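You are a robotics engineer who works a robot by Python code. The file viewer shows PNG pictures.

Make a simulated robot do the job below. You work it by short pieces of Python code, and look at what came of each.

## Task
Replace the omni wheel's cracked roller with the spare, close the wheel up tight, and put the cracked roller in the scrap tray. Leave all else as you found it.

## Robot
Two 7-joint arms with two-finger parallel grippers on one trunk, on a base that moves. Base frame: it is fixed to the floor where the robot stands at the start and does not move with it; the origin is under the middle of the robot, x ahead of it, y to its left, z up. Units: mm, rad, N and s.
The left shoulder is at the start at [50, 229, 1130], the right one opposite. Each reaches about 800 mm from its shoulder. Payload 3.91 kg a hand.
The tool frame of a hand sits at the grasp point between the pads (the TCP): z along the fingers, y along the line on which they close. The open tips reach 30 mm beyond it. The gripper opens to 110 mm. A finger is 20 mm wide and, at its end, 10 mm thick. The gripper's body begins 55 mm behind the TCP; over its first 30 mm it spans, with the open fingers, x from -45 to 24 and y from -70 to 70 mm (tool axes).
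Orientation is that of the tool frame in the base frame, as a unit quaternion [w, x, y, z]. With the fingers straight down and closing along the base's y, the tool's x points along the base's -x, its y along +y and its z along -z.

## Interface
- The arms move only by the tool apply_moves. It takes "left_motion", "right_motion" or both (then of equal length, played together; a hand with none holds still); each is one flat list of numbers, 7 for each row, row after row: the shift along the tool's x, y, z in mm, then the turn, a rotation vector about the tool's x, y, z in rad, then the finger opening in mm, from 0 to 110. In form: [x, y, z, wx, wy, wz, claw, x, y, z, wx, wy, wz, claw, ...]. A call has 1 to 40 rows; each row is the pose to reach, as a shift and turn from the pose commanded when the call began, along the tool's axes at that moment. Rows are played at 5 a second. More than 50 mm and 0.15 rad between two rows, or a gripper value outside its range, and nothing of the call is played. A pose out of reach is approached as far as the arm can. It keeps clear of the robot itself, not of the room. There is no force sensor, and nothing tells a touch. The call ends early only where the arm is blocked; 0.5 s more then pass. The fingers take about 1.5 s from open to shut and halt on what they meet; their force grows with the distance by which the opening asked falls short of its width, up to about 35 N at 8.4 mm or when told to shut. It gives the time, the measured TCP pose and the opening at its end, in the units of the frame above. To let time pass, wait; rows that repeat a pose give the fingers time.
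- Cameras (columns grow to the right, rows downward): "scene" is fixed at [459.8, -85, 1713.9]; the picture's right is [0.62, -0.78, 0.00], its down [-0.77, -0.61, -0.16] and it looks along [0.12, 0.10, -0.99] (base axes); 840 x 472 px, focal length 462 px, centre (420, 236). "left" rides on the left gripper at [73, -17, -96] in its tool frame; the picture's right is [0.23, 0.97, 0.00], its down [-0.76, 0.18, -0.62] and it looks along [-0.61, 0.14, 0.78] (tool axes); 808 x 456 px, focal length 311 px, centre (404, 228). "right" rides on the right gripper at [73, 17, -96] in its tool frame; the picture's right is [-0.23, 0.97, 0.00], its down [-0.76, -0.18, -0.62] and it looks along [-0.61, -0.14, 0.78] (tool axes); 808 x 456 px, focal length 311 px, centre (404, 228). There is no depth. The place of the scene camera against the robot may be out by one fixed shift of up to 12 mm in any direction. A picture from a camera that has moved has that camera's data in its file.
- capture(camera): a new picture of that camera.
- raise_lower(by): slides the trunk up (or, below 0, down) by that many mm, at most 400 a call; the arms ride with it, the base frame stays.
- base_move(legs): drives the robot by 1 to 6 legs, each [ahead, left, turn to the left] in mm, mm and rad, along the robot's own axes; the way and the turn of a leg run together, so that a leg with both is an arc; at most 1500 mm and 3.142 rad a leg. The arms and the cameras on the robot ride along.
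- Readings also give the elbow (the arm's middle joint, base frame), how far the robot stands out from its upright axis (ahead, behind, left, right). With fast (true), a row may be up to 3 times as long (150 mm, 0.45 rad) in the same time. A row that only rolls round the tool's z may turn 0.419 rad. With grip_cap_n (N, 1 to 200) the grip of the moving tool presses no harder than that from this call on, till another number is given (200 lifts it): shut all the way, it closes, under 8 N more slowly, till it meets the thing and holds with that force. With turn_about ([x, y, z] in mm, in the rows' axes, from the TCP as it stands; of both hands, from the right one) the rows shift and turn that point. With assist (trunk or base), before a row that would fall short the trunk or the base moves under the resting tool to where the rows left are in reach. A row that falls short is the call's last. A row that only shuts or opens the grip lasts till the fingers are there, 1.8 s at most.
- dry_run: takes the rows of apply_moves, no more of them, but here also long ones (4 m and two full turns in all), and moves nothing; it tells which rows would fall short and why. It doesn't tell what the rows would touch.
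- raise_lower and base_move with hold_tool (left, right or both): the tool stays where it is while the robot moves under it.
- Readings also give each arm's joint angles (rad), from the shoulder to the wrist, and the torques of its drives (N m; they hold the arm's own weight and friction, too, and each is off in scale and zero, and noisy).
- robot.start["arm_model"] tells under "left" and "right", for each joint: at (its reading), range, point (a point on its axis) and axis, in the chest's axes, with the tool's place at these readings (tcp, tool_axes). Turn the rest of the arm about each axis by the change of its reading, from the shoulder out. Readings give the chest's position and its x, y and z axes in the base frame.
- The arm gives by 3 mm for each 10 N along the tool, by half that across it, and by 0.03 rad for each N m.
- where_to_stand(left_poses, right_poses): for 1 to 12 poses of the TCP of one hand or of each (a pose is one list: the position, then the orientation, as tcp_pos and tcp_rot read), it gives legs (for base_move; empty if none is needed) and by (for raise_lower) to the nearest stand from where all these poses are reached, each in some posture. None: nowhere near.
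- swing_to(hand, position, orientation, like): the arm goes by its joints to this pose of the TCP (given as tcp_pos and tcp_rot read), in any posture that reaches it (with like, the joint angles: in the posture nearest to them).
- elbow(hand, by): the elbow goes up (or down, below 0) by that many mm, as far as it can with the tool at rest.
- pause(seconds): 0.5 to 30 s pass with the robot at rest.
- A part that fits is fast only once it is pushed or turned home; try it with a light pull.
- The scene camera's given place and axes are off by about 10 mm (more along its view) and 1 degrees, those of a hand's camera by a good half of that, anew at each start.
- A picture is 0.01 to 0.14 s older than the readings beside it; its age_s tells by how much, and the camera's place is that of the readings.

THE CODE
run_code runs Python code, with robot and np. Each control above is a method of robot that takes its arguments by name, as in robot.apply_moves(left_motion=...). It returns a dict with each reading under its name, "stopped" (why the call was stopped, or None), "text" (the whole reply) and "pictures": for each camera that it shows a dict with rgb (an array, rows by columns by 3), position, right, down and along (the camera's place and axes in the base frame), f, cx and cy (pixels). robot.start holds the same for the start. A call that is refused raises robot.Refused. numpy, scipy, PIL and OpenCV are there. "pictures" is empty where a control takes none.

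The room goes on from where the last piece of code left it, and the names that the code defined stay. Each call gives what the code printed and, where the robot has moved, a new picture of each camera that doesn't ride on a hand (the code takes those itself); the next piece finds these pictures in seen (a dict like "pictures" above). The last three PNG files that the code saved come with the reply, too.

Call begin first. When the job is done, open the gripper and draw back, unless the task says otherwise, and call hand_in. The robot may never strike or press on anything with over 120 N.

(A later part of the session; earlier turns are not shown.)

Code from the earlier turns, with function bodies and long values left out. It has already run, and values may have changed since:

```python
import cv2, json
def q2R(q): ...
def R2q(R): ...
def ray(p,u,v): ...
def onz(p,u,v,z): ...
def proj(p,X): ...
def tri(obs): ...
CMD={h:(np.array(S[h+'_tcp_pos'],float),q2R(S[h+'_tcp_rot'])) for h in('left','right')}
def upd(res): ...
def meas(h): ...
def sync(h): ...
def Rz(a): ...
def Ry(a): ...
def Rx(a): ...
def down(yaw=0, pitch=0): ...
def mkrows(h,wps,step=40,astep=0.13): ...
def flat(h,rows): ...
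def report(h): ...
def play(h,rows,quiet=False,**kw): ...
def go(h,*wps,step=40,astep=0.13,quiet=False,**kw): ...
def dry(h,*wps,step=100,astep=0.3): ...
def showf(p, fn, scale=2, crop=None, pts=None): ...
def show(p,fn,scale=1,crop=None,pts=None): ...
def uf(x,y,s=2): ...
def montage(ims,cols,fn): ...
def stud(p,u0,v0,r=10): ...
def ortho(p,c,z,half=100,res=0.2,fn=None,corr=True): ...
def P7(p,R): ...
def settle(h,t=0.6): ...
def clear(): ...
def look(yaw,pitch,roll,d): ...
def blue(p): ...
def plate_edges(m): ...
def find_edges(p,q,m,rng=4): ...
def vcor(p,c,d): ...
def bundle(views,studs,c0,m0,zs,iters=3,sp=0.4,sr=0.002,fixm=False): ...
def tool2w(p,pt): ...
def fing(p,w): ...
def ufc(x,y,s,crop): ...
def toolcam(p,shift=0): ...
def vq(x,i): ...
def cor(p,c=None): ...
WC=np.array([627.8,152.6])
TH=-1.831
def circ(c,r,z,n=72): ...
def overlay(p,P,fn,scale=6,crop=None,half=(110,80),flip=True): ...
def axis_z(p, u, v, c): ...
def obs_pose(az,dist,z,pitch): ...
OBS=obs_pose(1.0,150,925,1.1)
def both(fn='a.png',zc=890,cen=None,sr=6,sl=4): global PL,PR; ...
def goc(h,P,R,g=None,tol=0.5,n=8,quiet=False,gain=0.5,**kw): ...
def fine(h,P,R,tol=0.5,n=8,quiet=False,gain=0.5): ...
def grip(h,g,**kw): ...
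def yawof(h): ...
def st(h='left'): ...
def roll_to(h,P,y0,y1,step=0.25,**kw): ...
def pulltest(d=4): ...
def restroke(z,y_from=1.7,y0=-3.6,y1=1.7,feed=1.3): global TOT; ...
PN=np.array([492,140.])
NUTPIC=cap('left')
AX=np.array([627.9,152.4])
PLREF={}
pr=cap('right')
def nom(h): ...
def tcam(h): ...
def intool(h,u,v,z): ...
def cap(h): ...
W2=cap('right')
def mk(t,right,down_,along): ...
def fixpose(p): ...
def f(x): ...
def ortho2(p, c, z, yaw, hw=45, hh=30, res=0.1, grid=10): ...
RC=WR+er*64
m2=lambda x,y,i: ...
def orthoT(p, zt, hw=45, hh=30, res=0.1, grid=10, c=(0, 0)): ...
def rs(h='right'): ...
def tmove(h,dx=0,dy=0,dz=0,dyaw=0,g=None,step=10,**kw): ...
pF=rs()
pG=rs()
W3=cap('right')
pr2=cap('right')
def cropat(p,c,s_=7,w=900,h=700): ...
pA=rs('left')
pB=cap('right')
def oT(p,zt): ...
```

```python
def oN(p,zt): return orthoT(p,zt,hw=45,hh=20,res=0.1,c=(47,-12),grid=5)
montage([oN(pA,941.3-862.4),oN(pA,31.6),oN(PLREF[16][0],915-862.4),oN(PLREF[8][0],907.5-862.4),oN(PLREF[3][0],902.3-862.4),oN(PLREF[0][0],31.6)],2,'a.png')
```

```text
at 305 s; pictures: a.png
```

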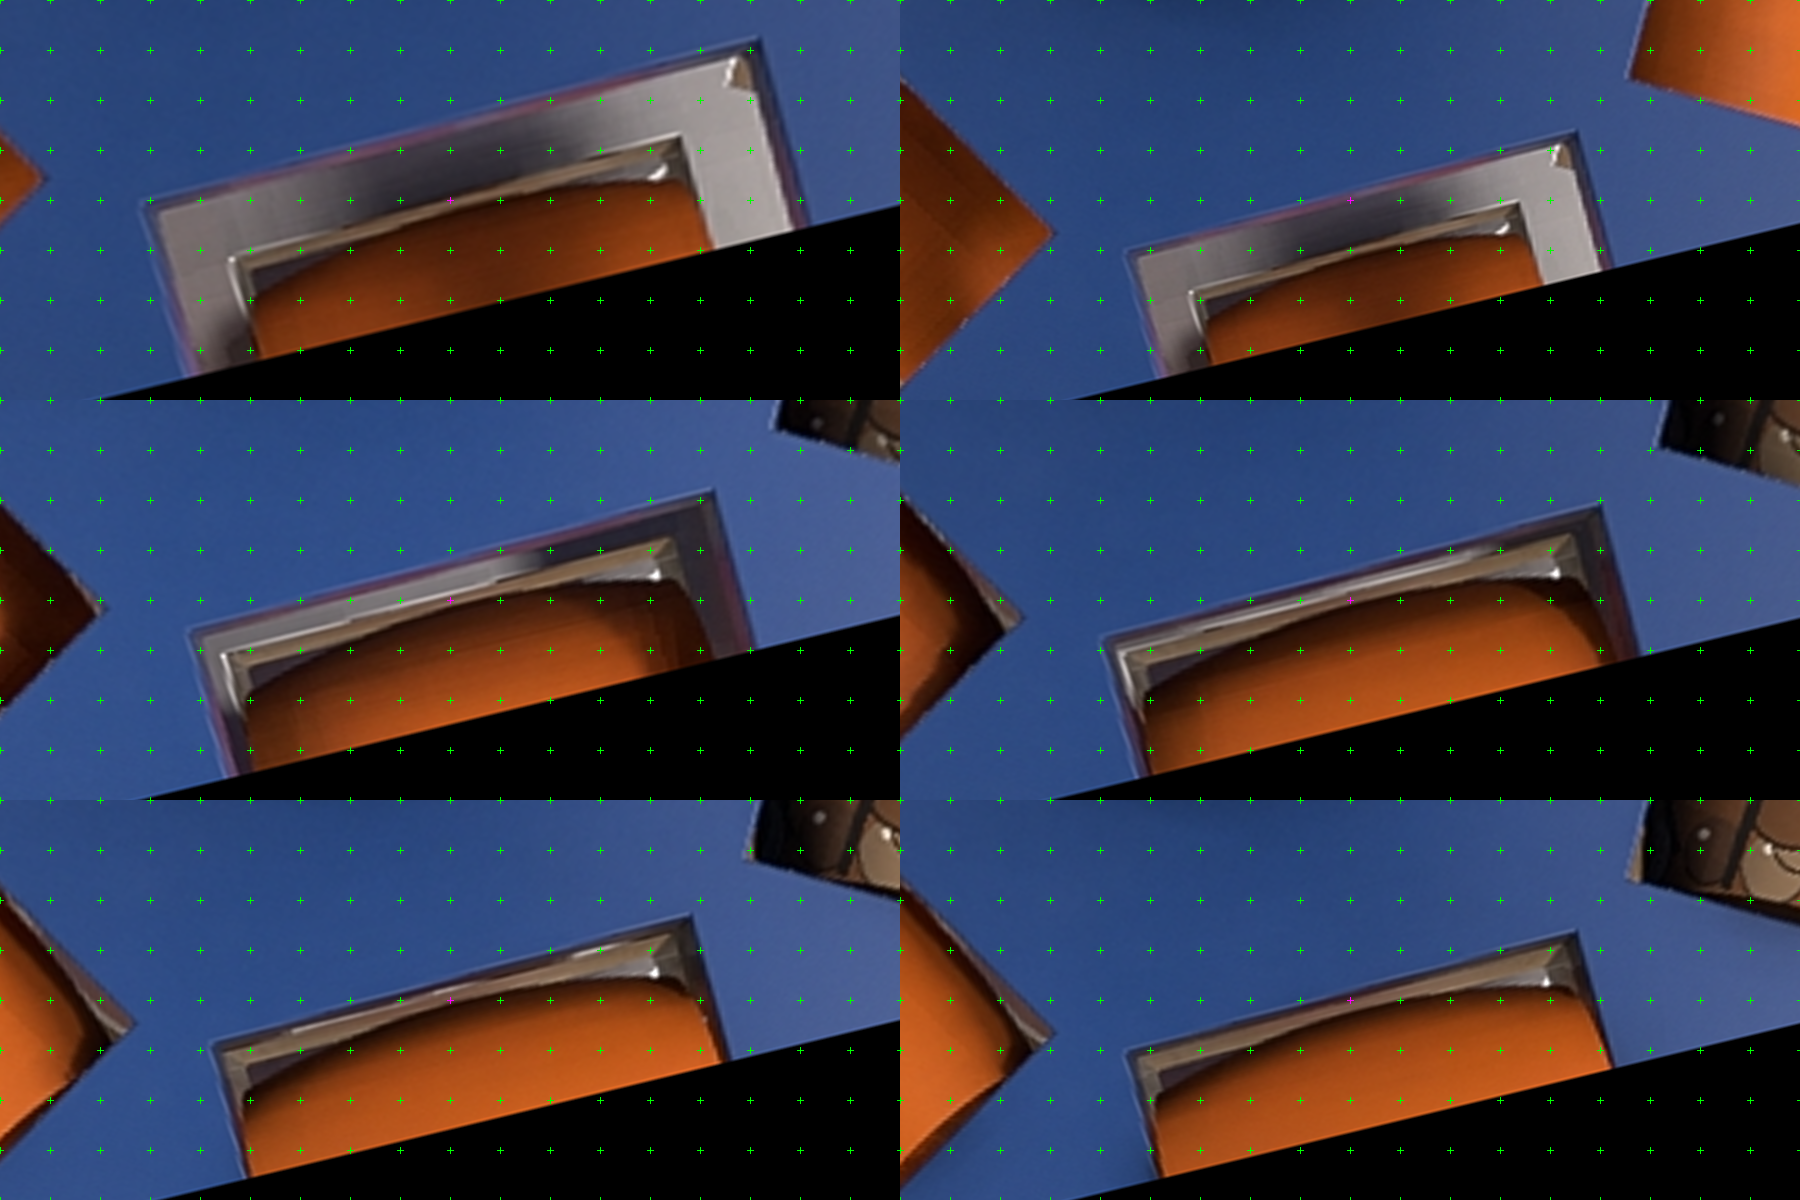

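```python
tmove('left',0.4,-0.4,12,dyaw=0.002,step=6); pA=rs('left')
tmove('left',0,0,10,step=5); pB=rs('left'); pC=cap('right')
montage([oN(pA,929.3-862.4),oN(pB,919.3-862.4),cropat(pC,np.r_[WC,885],5,900,400),oN(PLREF[16][0],915-862.4)],2,'a.png')
```

```text
t 306.1 cmd [627.5 152.  929. ] read [ 0.  -1.   0.7] cam [ 1.9 -0.5 -0.2] rerr [-0.003 -0.002 -0.003] w 44.7 tq [13.62, 1.93, 9.11, 0.72, -0.03, -0.02, -0.02]
t 306.9 cmd [627.5 152.  919. ] read [-0.6 -0.1  0.1] cam [ 0.8 -0.1  1.5] rerr [-0.002 -0.001 -0.002] w 44.7 tq [13.61, 1.1, 8.96, 0.64, -0.05, -0.06, 0.02]
at 307 s; pictures: scene, a.png
```

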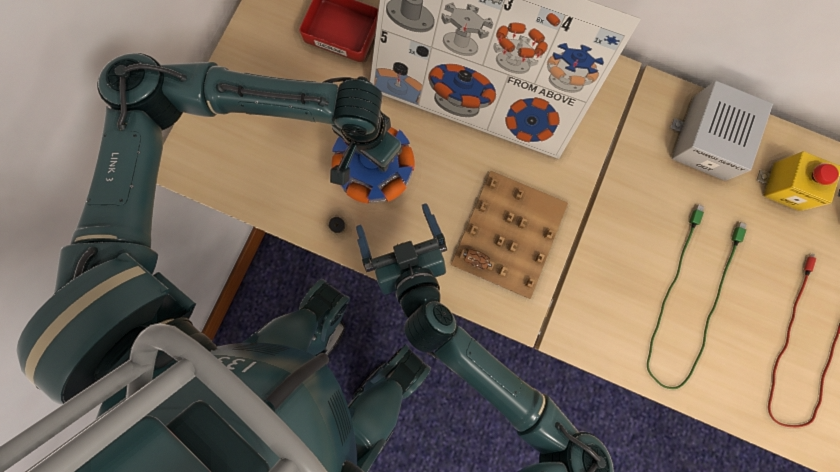

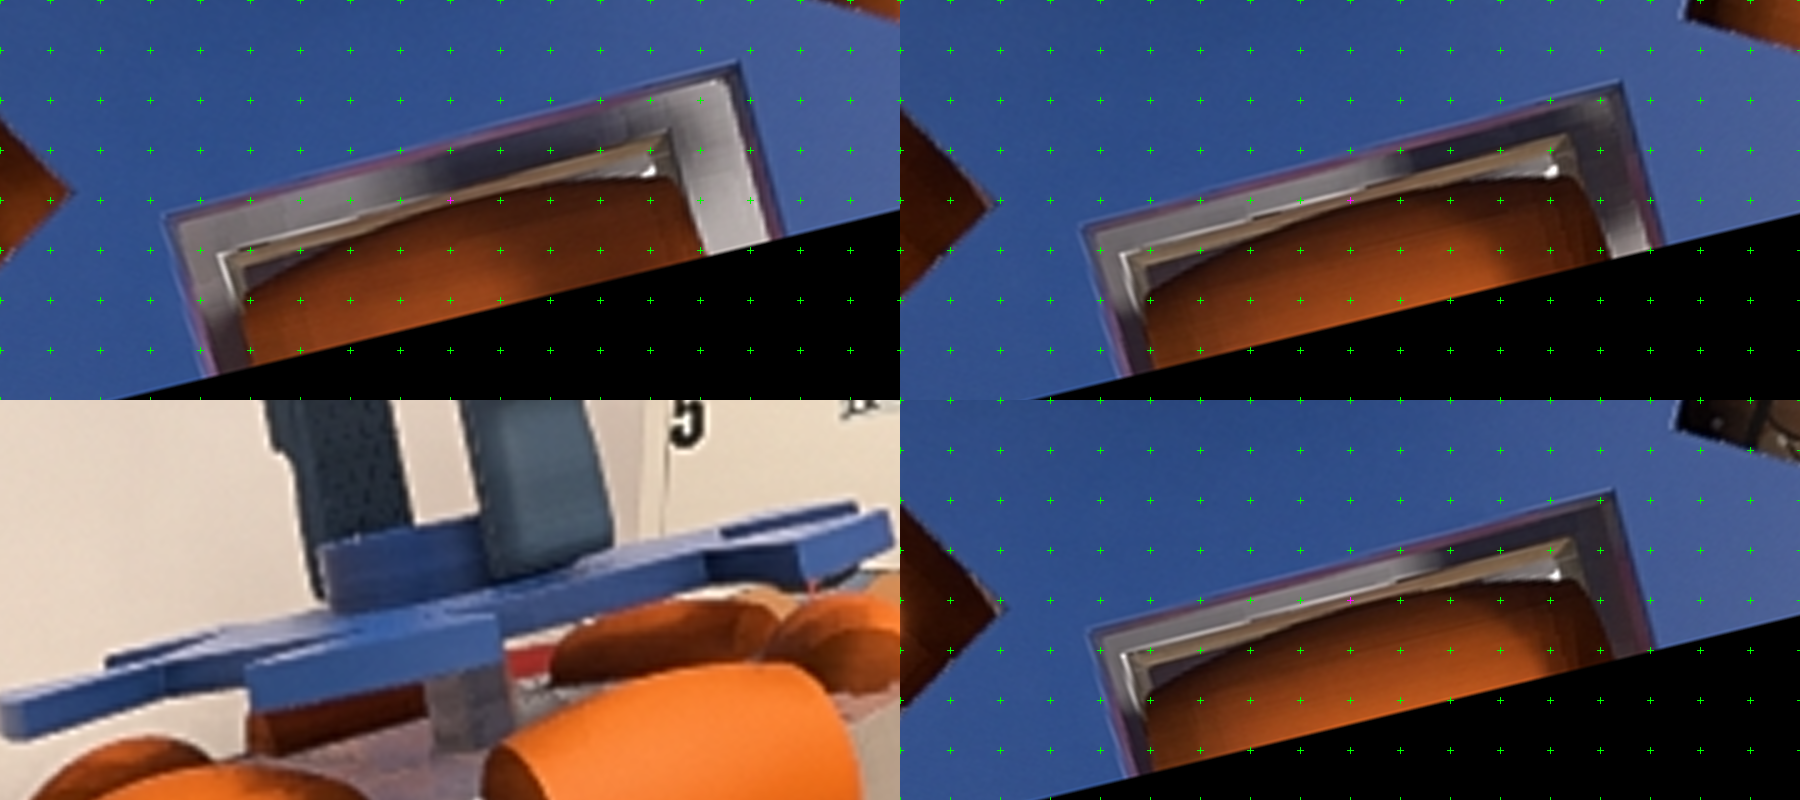

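```python
ps=[]
for dz in(4,3.5,3.5,3,3,2.5,2):
    tmove('left',0,0.05,dz); p=rs('left'); ps.append(p)
    if (meas('left')[0][2]+p['tp'][2])/2-CMD['left'][0][2]>2.4: break
both(zc=880,sl=3,sr=5)
montage([oN(p,31.6) for p in(ps[-1],PLREF[0][0])],2,'b.png')
```

```text
t 307.4 cmd [627.5 152.  915. ] read [ 1.2 -0.9  1.8] cam [ 0.9 -0.3  3.5] rerr [-0.002 -0.003 -0.001] w 44.7 tq [11.89, 0.98, 7.71, 1.21, 0.27, 0.1, 0.04]
at 307 s; pictures: scene, a.png, b.png
```

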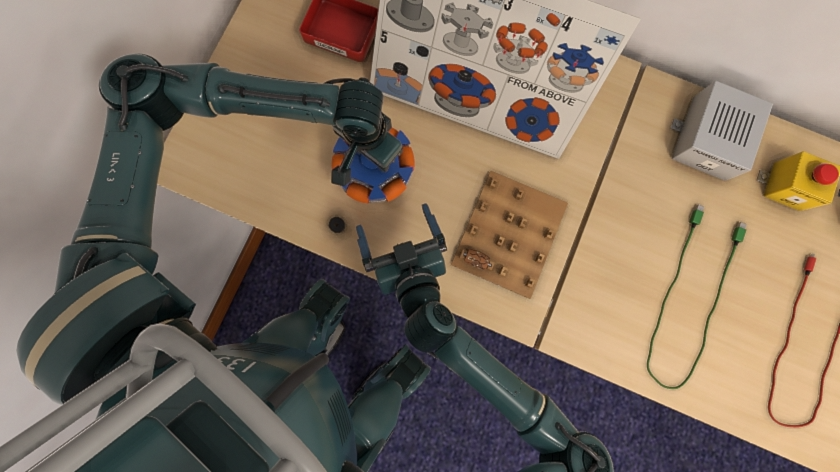

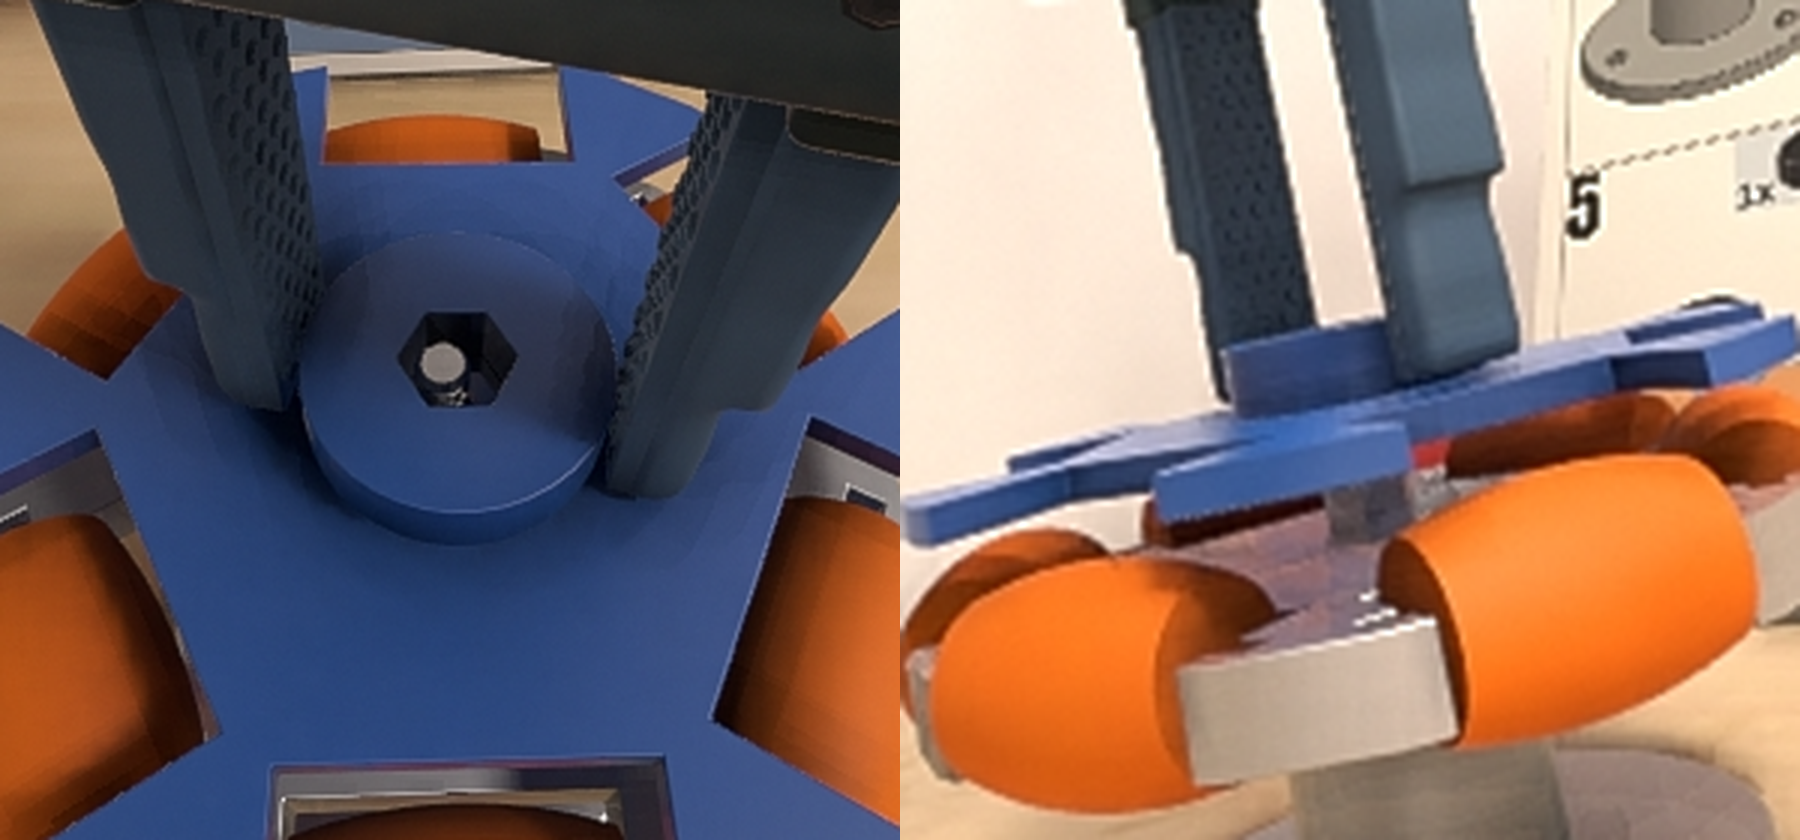

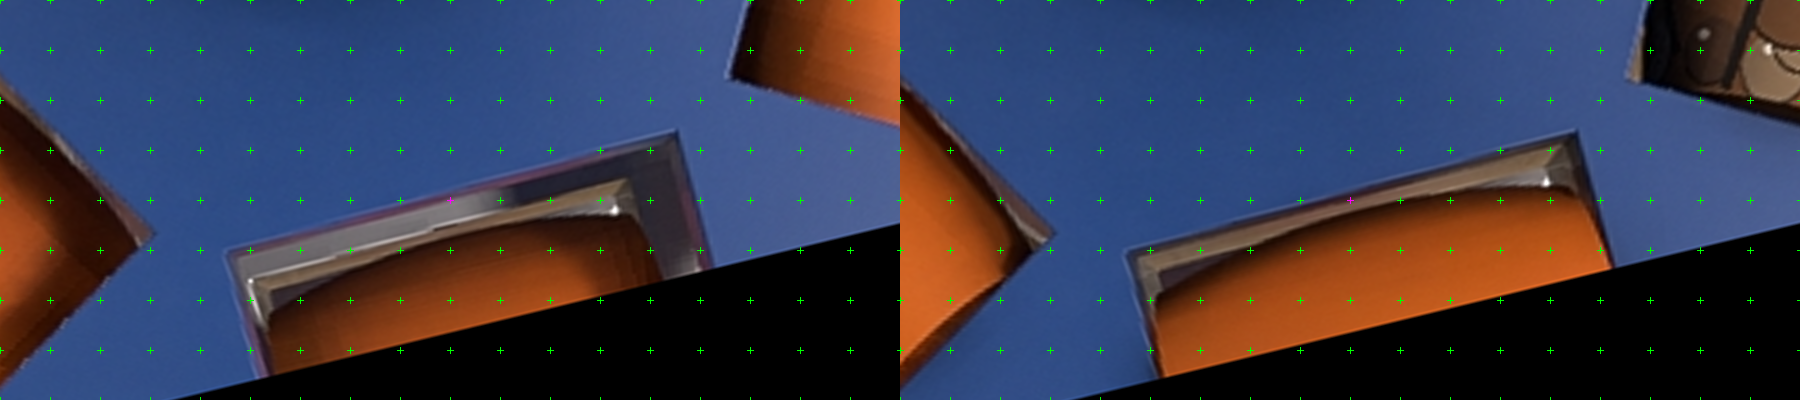

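```python
def oH(p,zt=19.3): return orthoT(p,zt,hw=22.5,hh=10,res=0.05,c=(-1.5,0),grid=2)
tmove('left',0,0,-4); pA=rs('left')
tmove('left',0,1.2,0); pB=rs('left')
montage([oN(pA,919.3-862.4),oN(pB,919.3-862.4),oH(pA),oH(pB)],2,'a.png')
```

```text
t 308.0 cmd [627.5 152.  919. ] read [-1.5 -1.2 -0.3] cam [-0.8 -0.8 -0. ] rerr [-0.003 -0.     0.   ] w 44.7 tq [14.15, 1.95, 9.25, 0.68, 0.11, -0.1, -0.03]
t 308.4 cmd [627.5 153.2 919. ] read [-0.5 -1.5 -0.1] cam [ 0.7 -1.5 -1.1] rerr [-0.001 -0.    -0.002] w 44.7 tq [14.27, 1.91, 9.17, 0.8, 0.03, -0.11, 0.0]
at 308 s; pictures: scene, a.png
```

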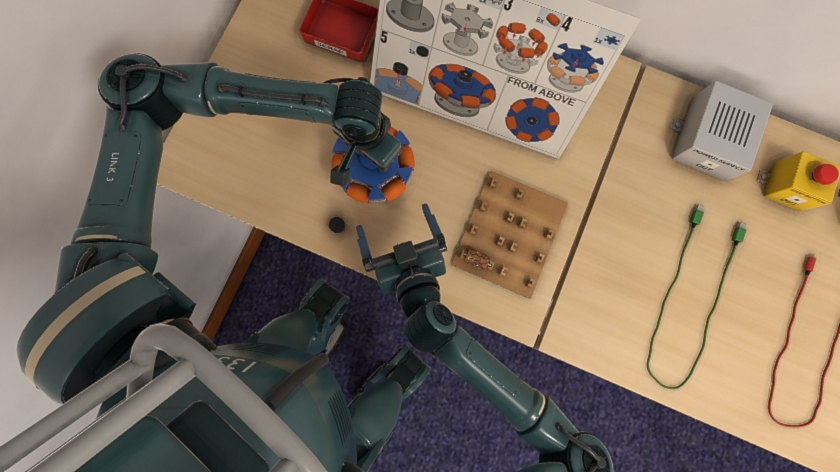

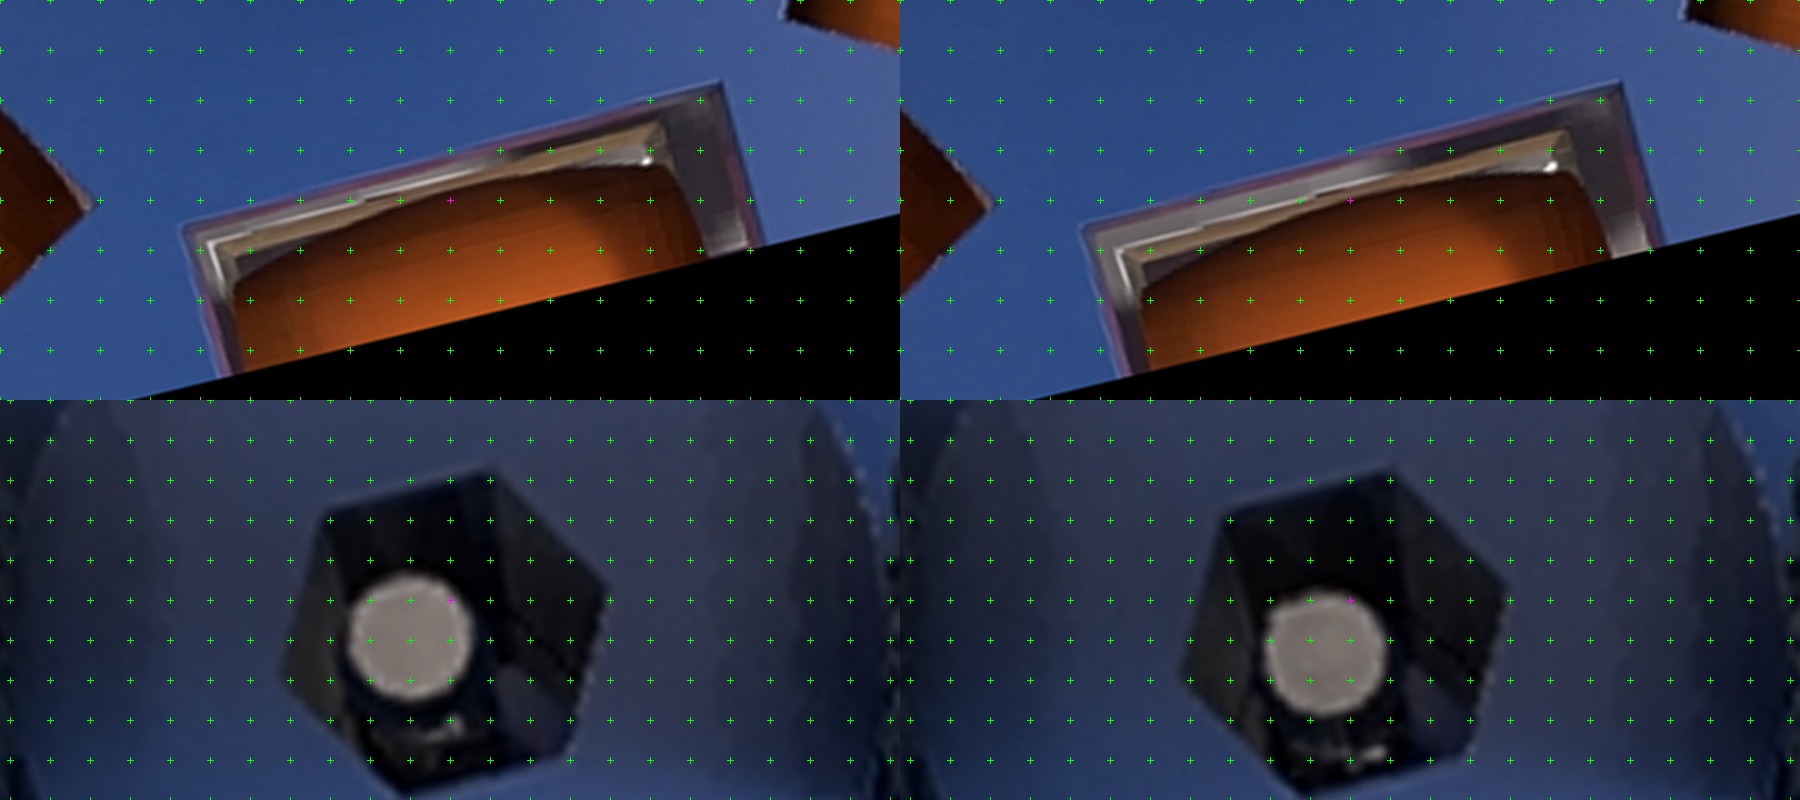

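```python
tmove('left',-0.2,0.9,0); pA=rs('left')
ps=[]
for dz in(3,3,3,3,3,2.5,2,1.5):
    tmove('left',0,0,dz); p=rs('left'); ps.append(p)
    if (meas('left')[0][2]+p['tp'][2])/2-CMD['left'][0][2]>2.4: break
both(zc=880,sl=3,sr=5)
montage([oN(pA,919.3-862.4),oH(pA),oN(ps[-1],ps[-1]['tp'][2]-862.4),oN(PLREF[0][0],899.5-862.4)],2,'b.png')
```

```text
t 309.0 cmd [627.7 154.2 919. ] read [-1.9 -3.1  0.3] cam [ 1.9 -1.7  0.1] rerr [-0.002 -0.001 -0.002] w 44.7 tq [14.65, 1.96, 9.31, 0.54, 0.15, -0.19, -0.05]
t 309.5 cmd [627.7 154.2 916. ] read [ 0.3 -1.  -1.8] cam [ 0.7 -0.1  1.1] rerr [-0.001 -0.002 -0.   ] w 44.7 tq [13.74, 1.52, 9.01, 0.76, -0.03, -0.02, 0.01]
t 310.1 cmd [627.7 154.2 913. ] read [ 0.6 -1.2  0.3] cam [ 1.5 -1.3  1.2] rerr [-0.004  0.001 -0.001] w 44.7 tq [13.64, 2.06, 9.02, -0.06, -0.48, -0.09, -0.06]
t 310.7 cmd [627.7 154.2 910. ] read [-0.4 -0.1  0.3] cam [ 0.1 -1.5  0.5] rerr [-0.003 -0.    -0.   ] w 44.7 tq [13.81, 1.88, 8.96, 0.52, -0.17, -0.14, -0.01]
t 311.2 cmd [627.7 154.2 907. ] read [ 0.3 -1.4  0.1] cam [ 1.2 -0.6  2.2] rerr [-0.003  0.002 -0.001] w 44.7 tq [13.82, 1.99, 8.73, -0.06, -0.49, -0.18, -0.02]
t 312.0 cmd [627.7 154.2 904. ] read [ 0.  -1.5  0.8] cam [ 1.  -0.6  1. ] rerr [-0.002  0.001 -0.001] w 44.7 tq [14.2, 2.33, 9.71, 0.1, -0.43, 0.02, -0.08]
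t 312.5 cmd [627.7 154.2 901.5] read [ 0.7 -1.9  2. ] cam [ 0.2 -2.8  2.8] rerr [-0.003 -0.004  0.   ] w 44.7 tq [13.53, 2.25, 8.78, 0.71, -0.17, 0.01, -0.01]
at 313 s; pictures: scene, a.png, b.png
```

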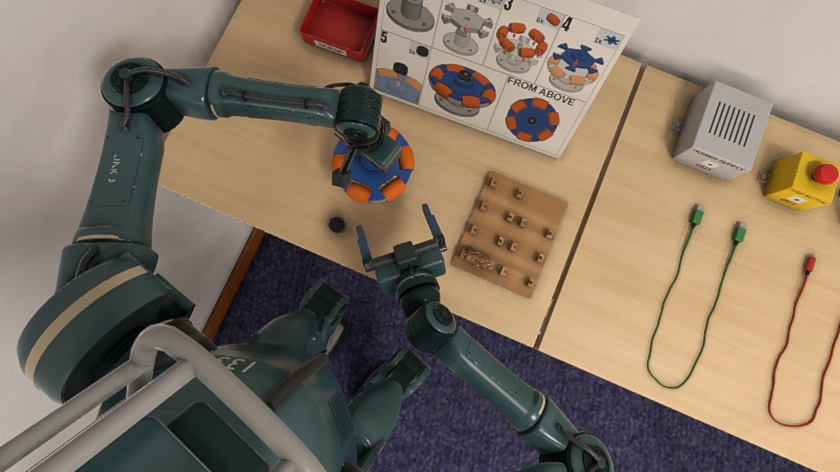

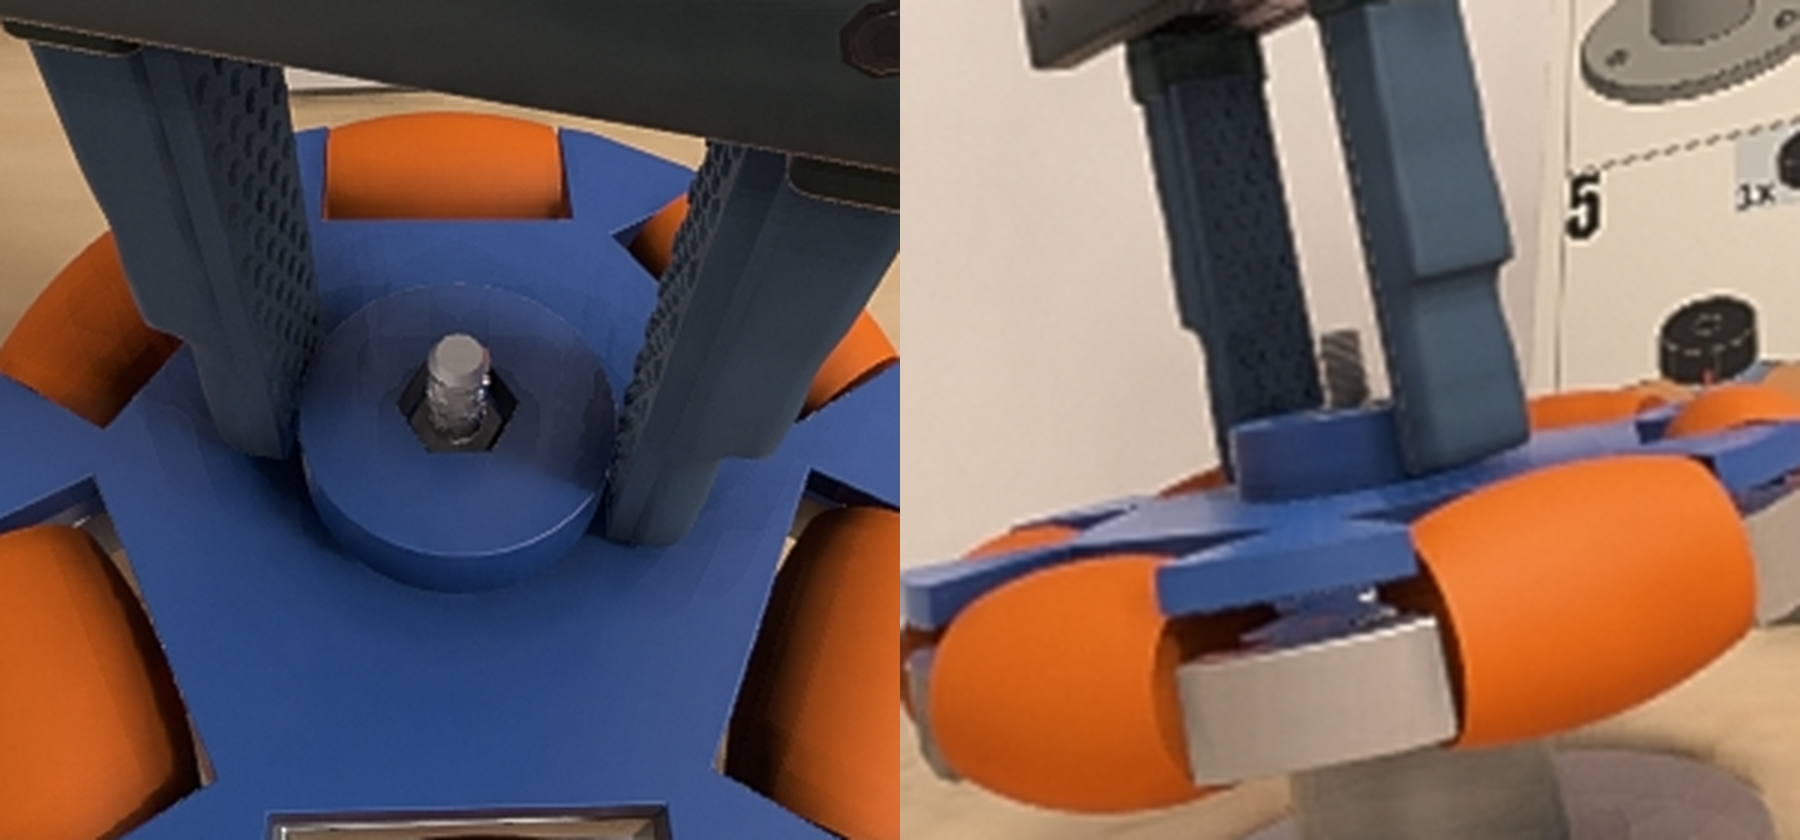

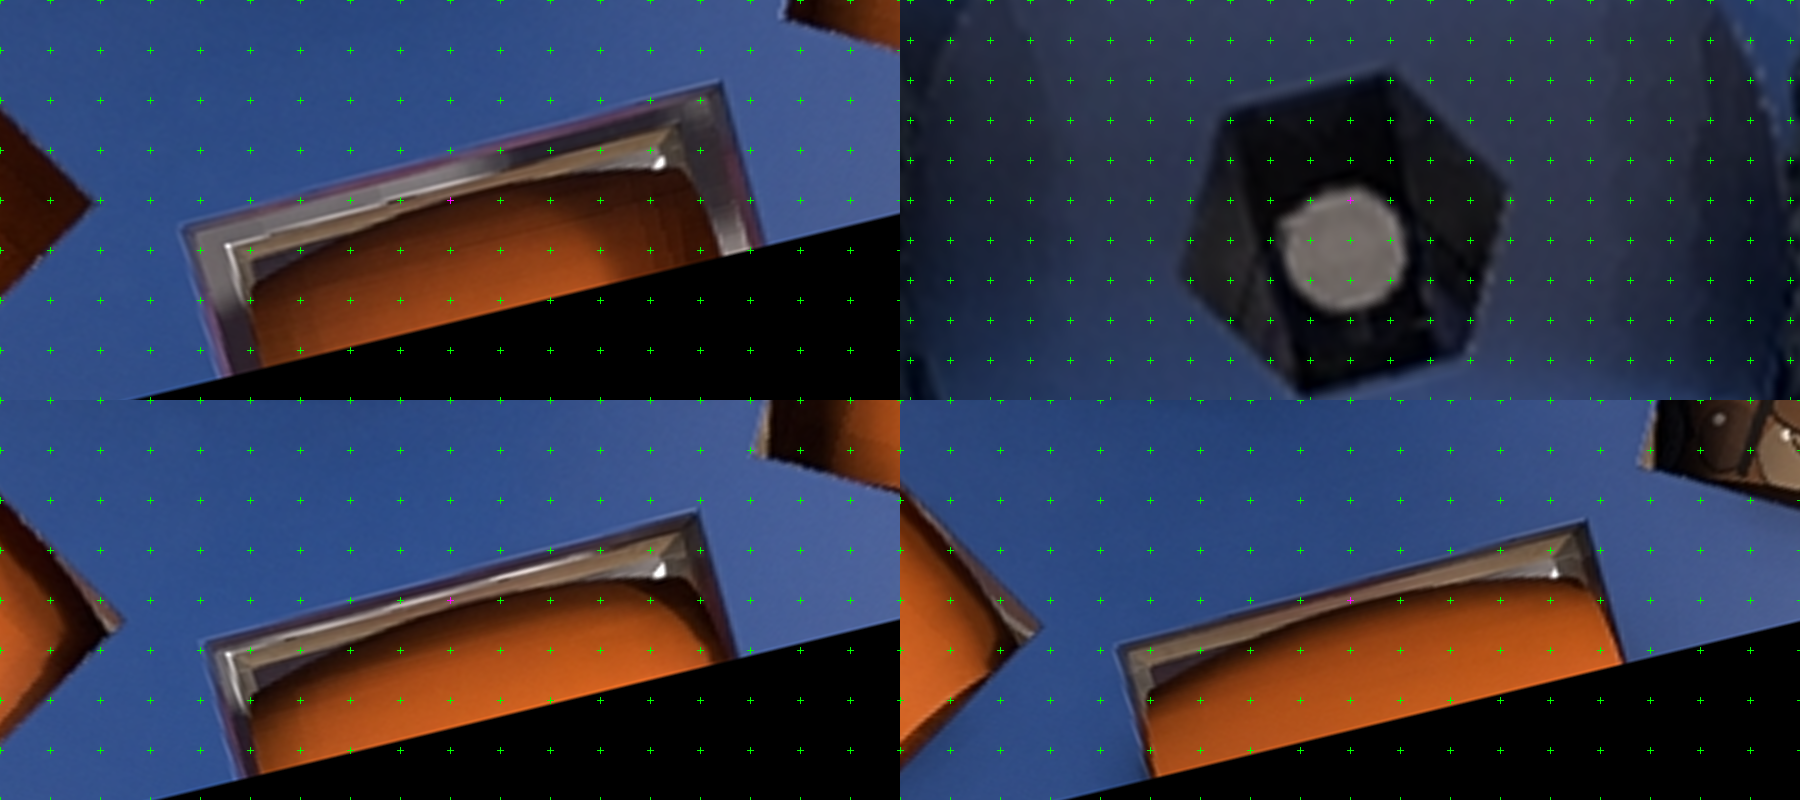

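```python
tmove('left',0,-0.5,2); p=rs('left')
tmove('left',0,0,2); p=rs('left')
tmove('left',0,0,1.5); p=rs('left')
both(zc=880,sl=3,sr=5)
```

```text
t 313.0 cmd [627.7 153.7 899.5] read [-0.5 -2.1  0.6] cam [1.2 0.3 2.9] rerr [-0.001 -0.003 -0.   ] w 44.7 tq [13.23, 1.01, 8.95, 0.54, -0.29, 0.37, 0.03]
t 313.5 cmd [627.7 153.7 897.5] read [ 1.3 -2.   1.3] cam [ 1.4 -1.4  2.3] rerr [-0.002 -0.004 -0.001] w 44.7 tq [13.42, 0.69, 8.76, 0.29, -0.13, 0.35, -0.07]
t 314.0 cmd [627.7 153.7 896. ] read [ 1.3 -2.   2.8] cam [ 1.3 -1.4  3.8] rerr [-0.002 -0.004 -0.001] w 44.7 tq [11.0, 1.22, 7.47, 0.26, -0.22, 0.21, -0.08]
at 314 s; pictures: scene, a.png
```

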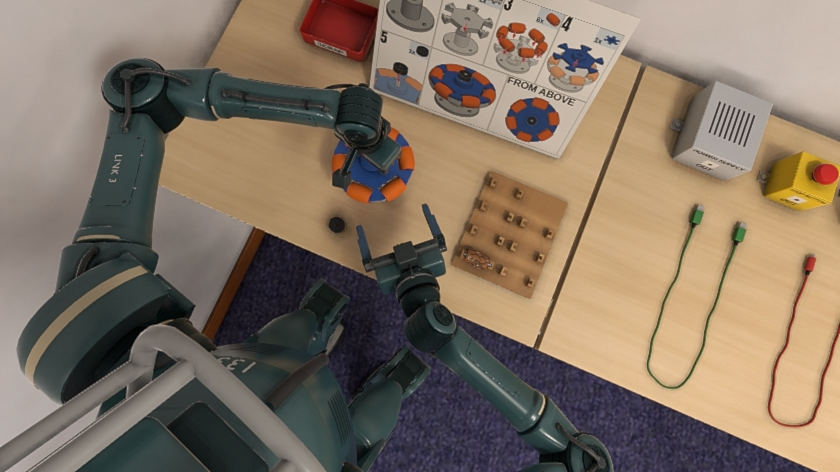

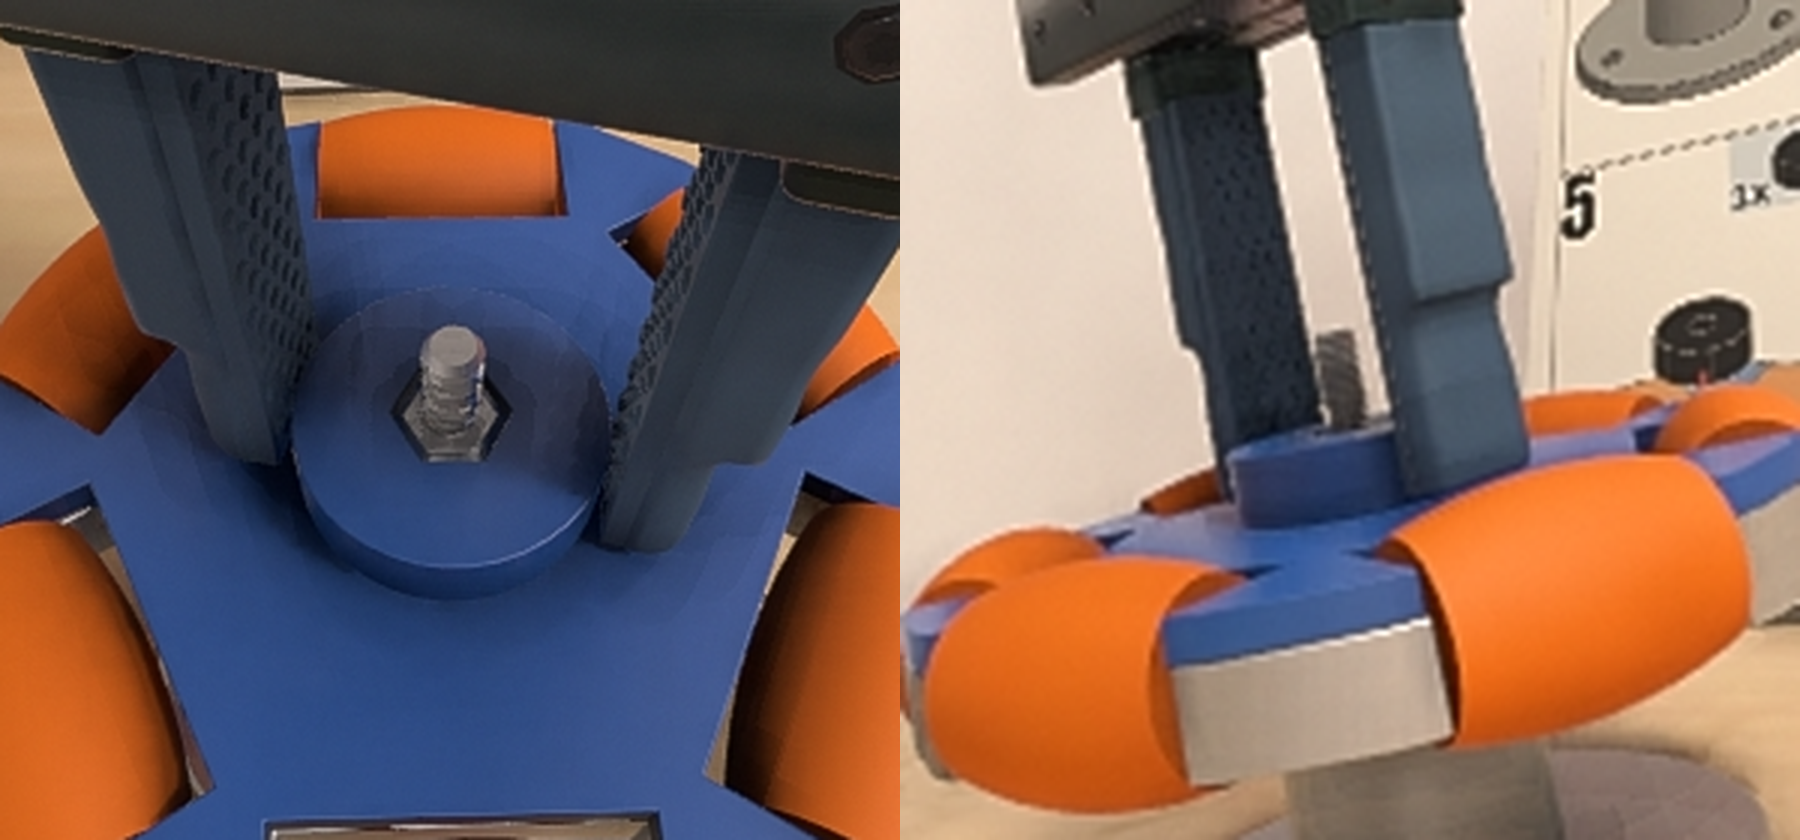

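```python
tmove('left',0,0,-2.5)
go('left',(None,None,52),(None,None,58),(None,None,58),quiet=True)
go('left',([*AX,925],),([*AX,955],),step=15,quiet=True); settle('left')
both('b.png',zc=875,sl=3,sr=4)
go('right',(OBS[0]+[-20,-60,30],),quiet=True)
go('left',([*PN,950],down(0.3)),([491,140.2,870],),([491,140.2,845],),(None,),step=25,quiet=True); print(clear()); pA=rs('left')
montage([orthoT(pA,845.5-817.5),orthoT(NUTPIC,832.2-817.5)],2,'a.png')
```

```text
86
t 321.2 cmd [491.  140.2 845. ] read [-1.1 -3.1 -0.9] cam [ 0.7 -1.2  0.2] rerr [-0.    -0.005  0.002] w 57.5 tq [10.01, 2.7, 7.32, 2.08, 0.09, -0.1, 0.05]
at 321 s; pictures: scene, b.png, a.png
```

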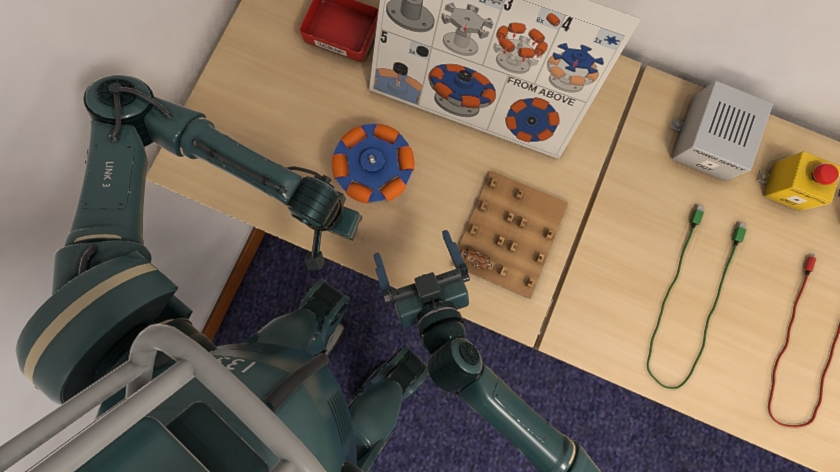

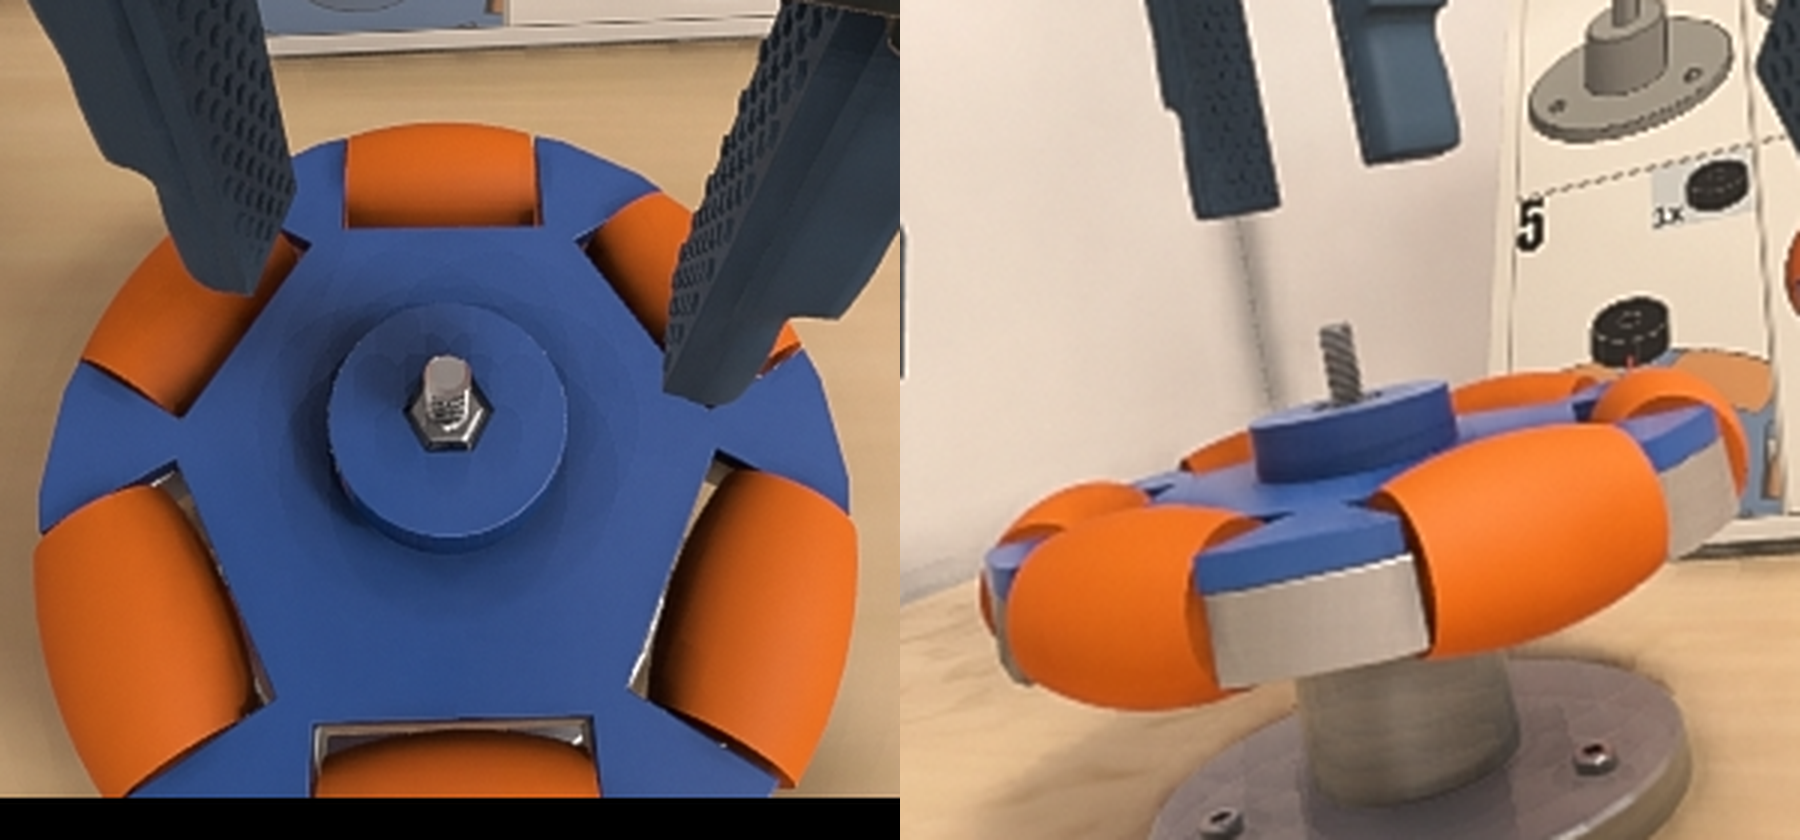

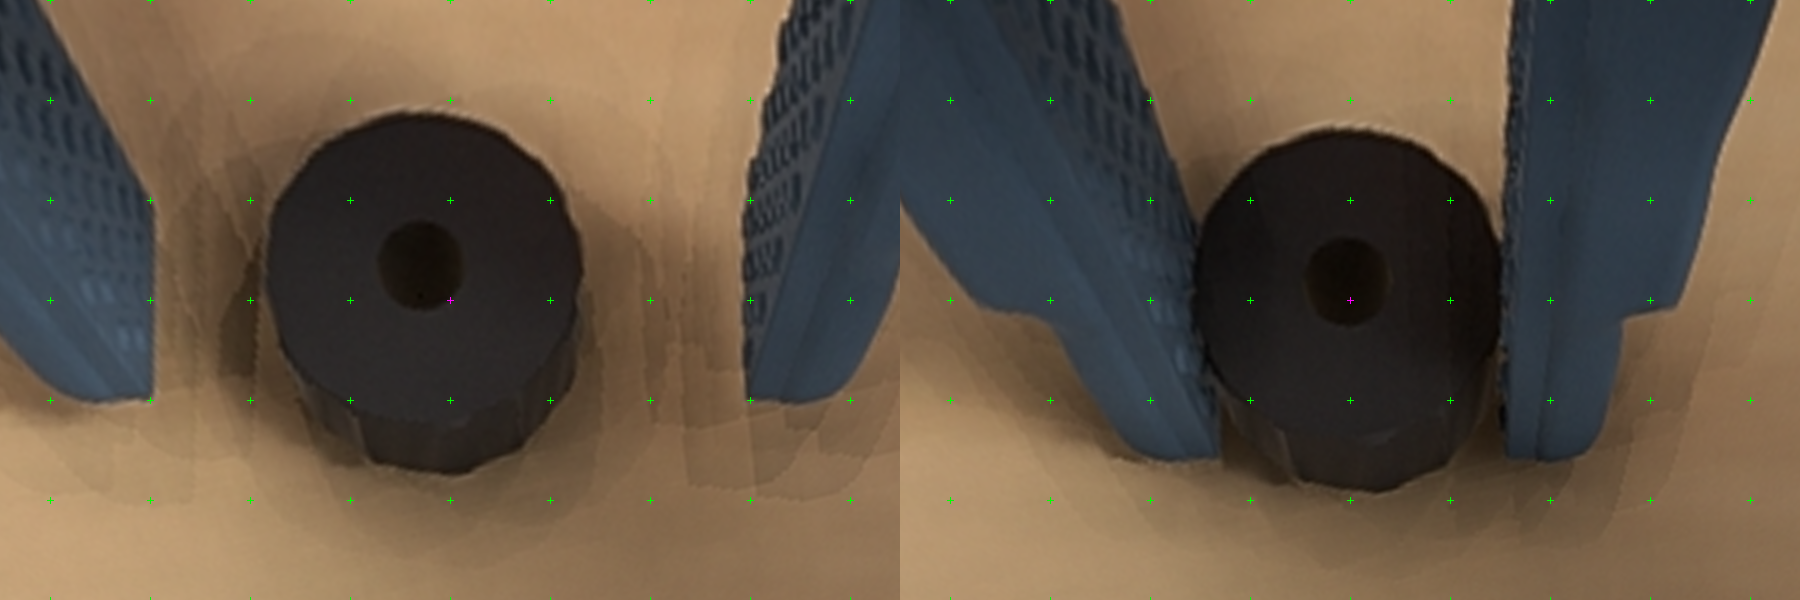

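```python
tmove('left',-3.0,2.4,6); pA=rs('left')
tmove('left',0,0,6.5); pB=rs('left')
montage([orthoT(pA,839.3-817.5),orthoT(pB,832.8-817.5)],2,'a.png')
```

```text
t 321.7 cmd [493.2 143.4 839. ] read [-0.2 -1.9  0.2] cam [ 1.6 -1.1  0.9] rerr [-0.002 -0.003  0.003] w 57.5 tq [9.14, 2.55, 6.88, 1.94, 0.0, -0.03, -0.05]
t 322.3 cmd [493.2 143.4 832.5] read [ 0.5 -0.8 -0.3] cam [ 2.6 -1.1  1.4] rerr [-0.    -0.003  0.003] w 57.5 tq [8.99, 1.99, 7.02, 2.11, -0.03, -0.03, -0.03]
at 322 s; pictures: scene, a.png
```

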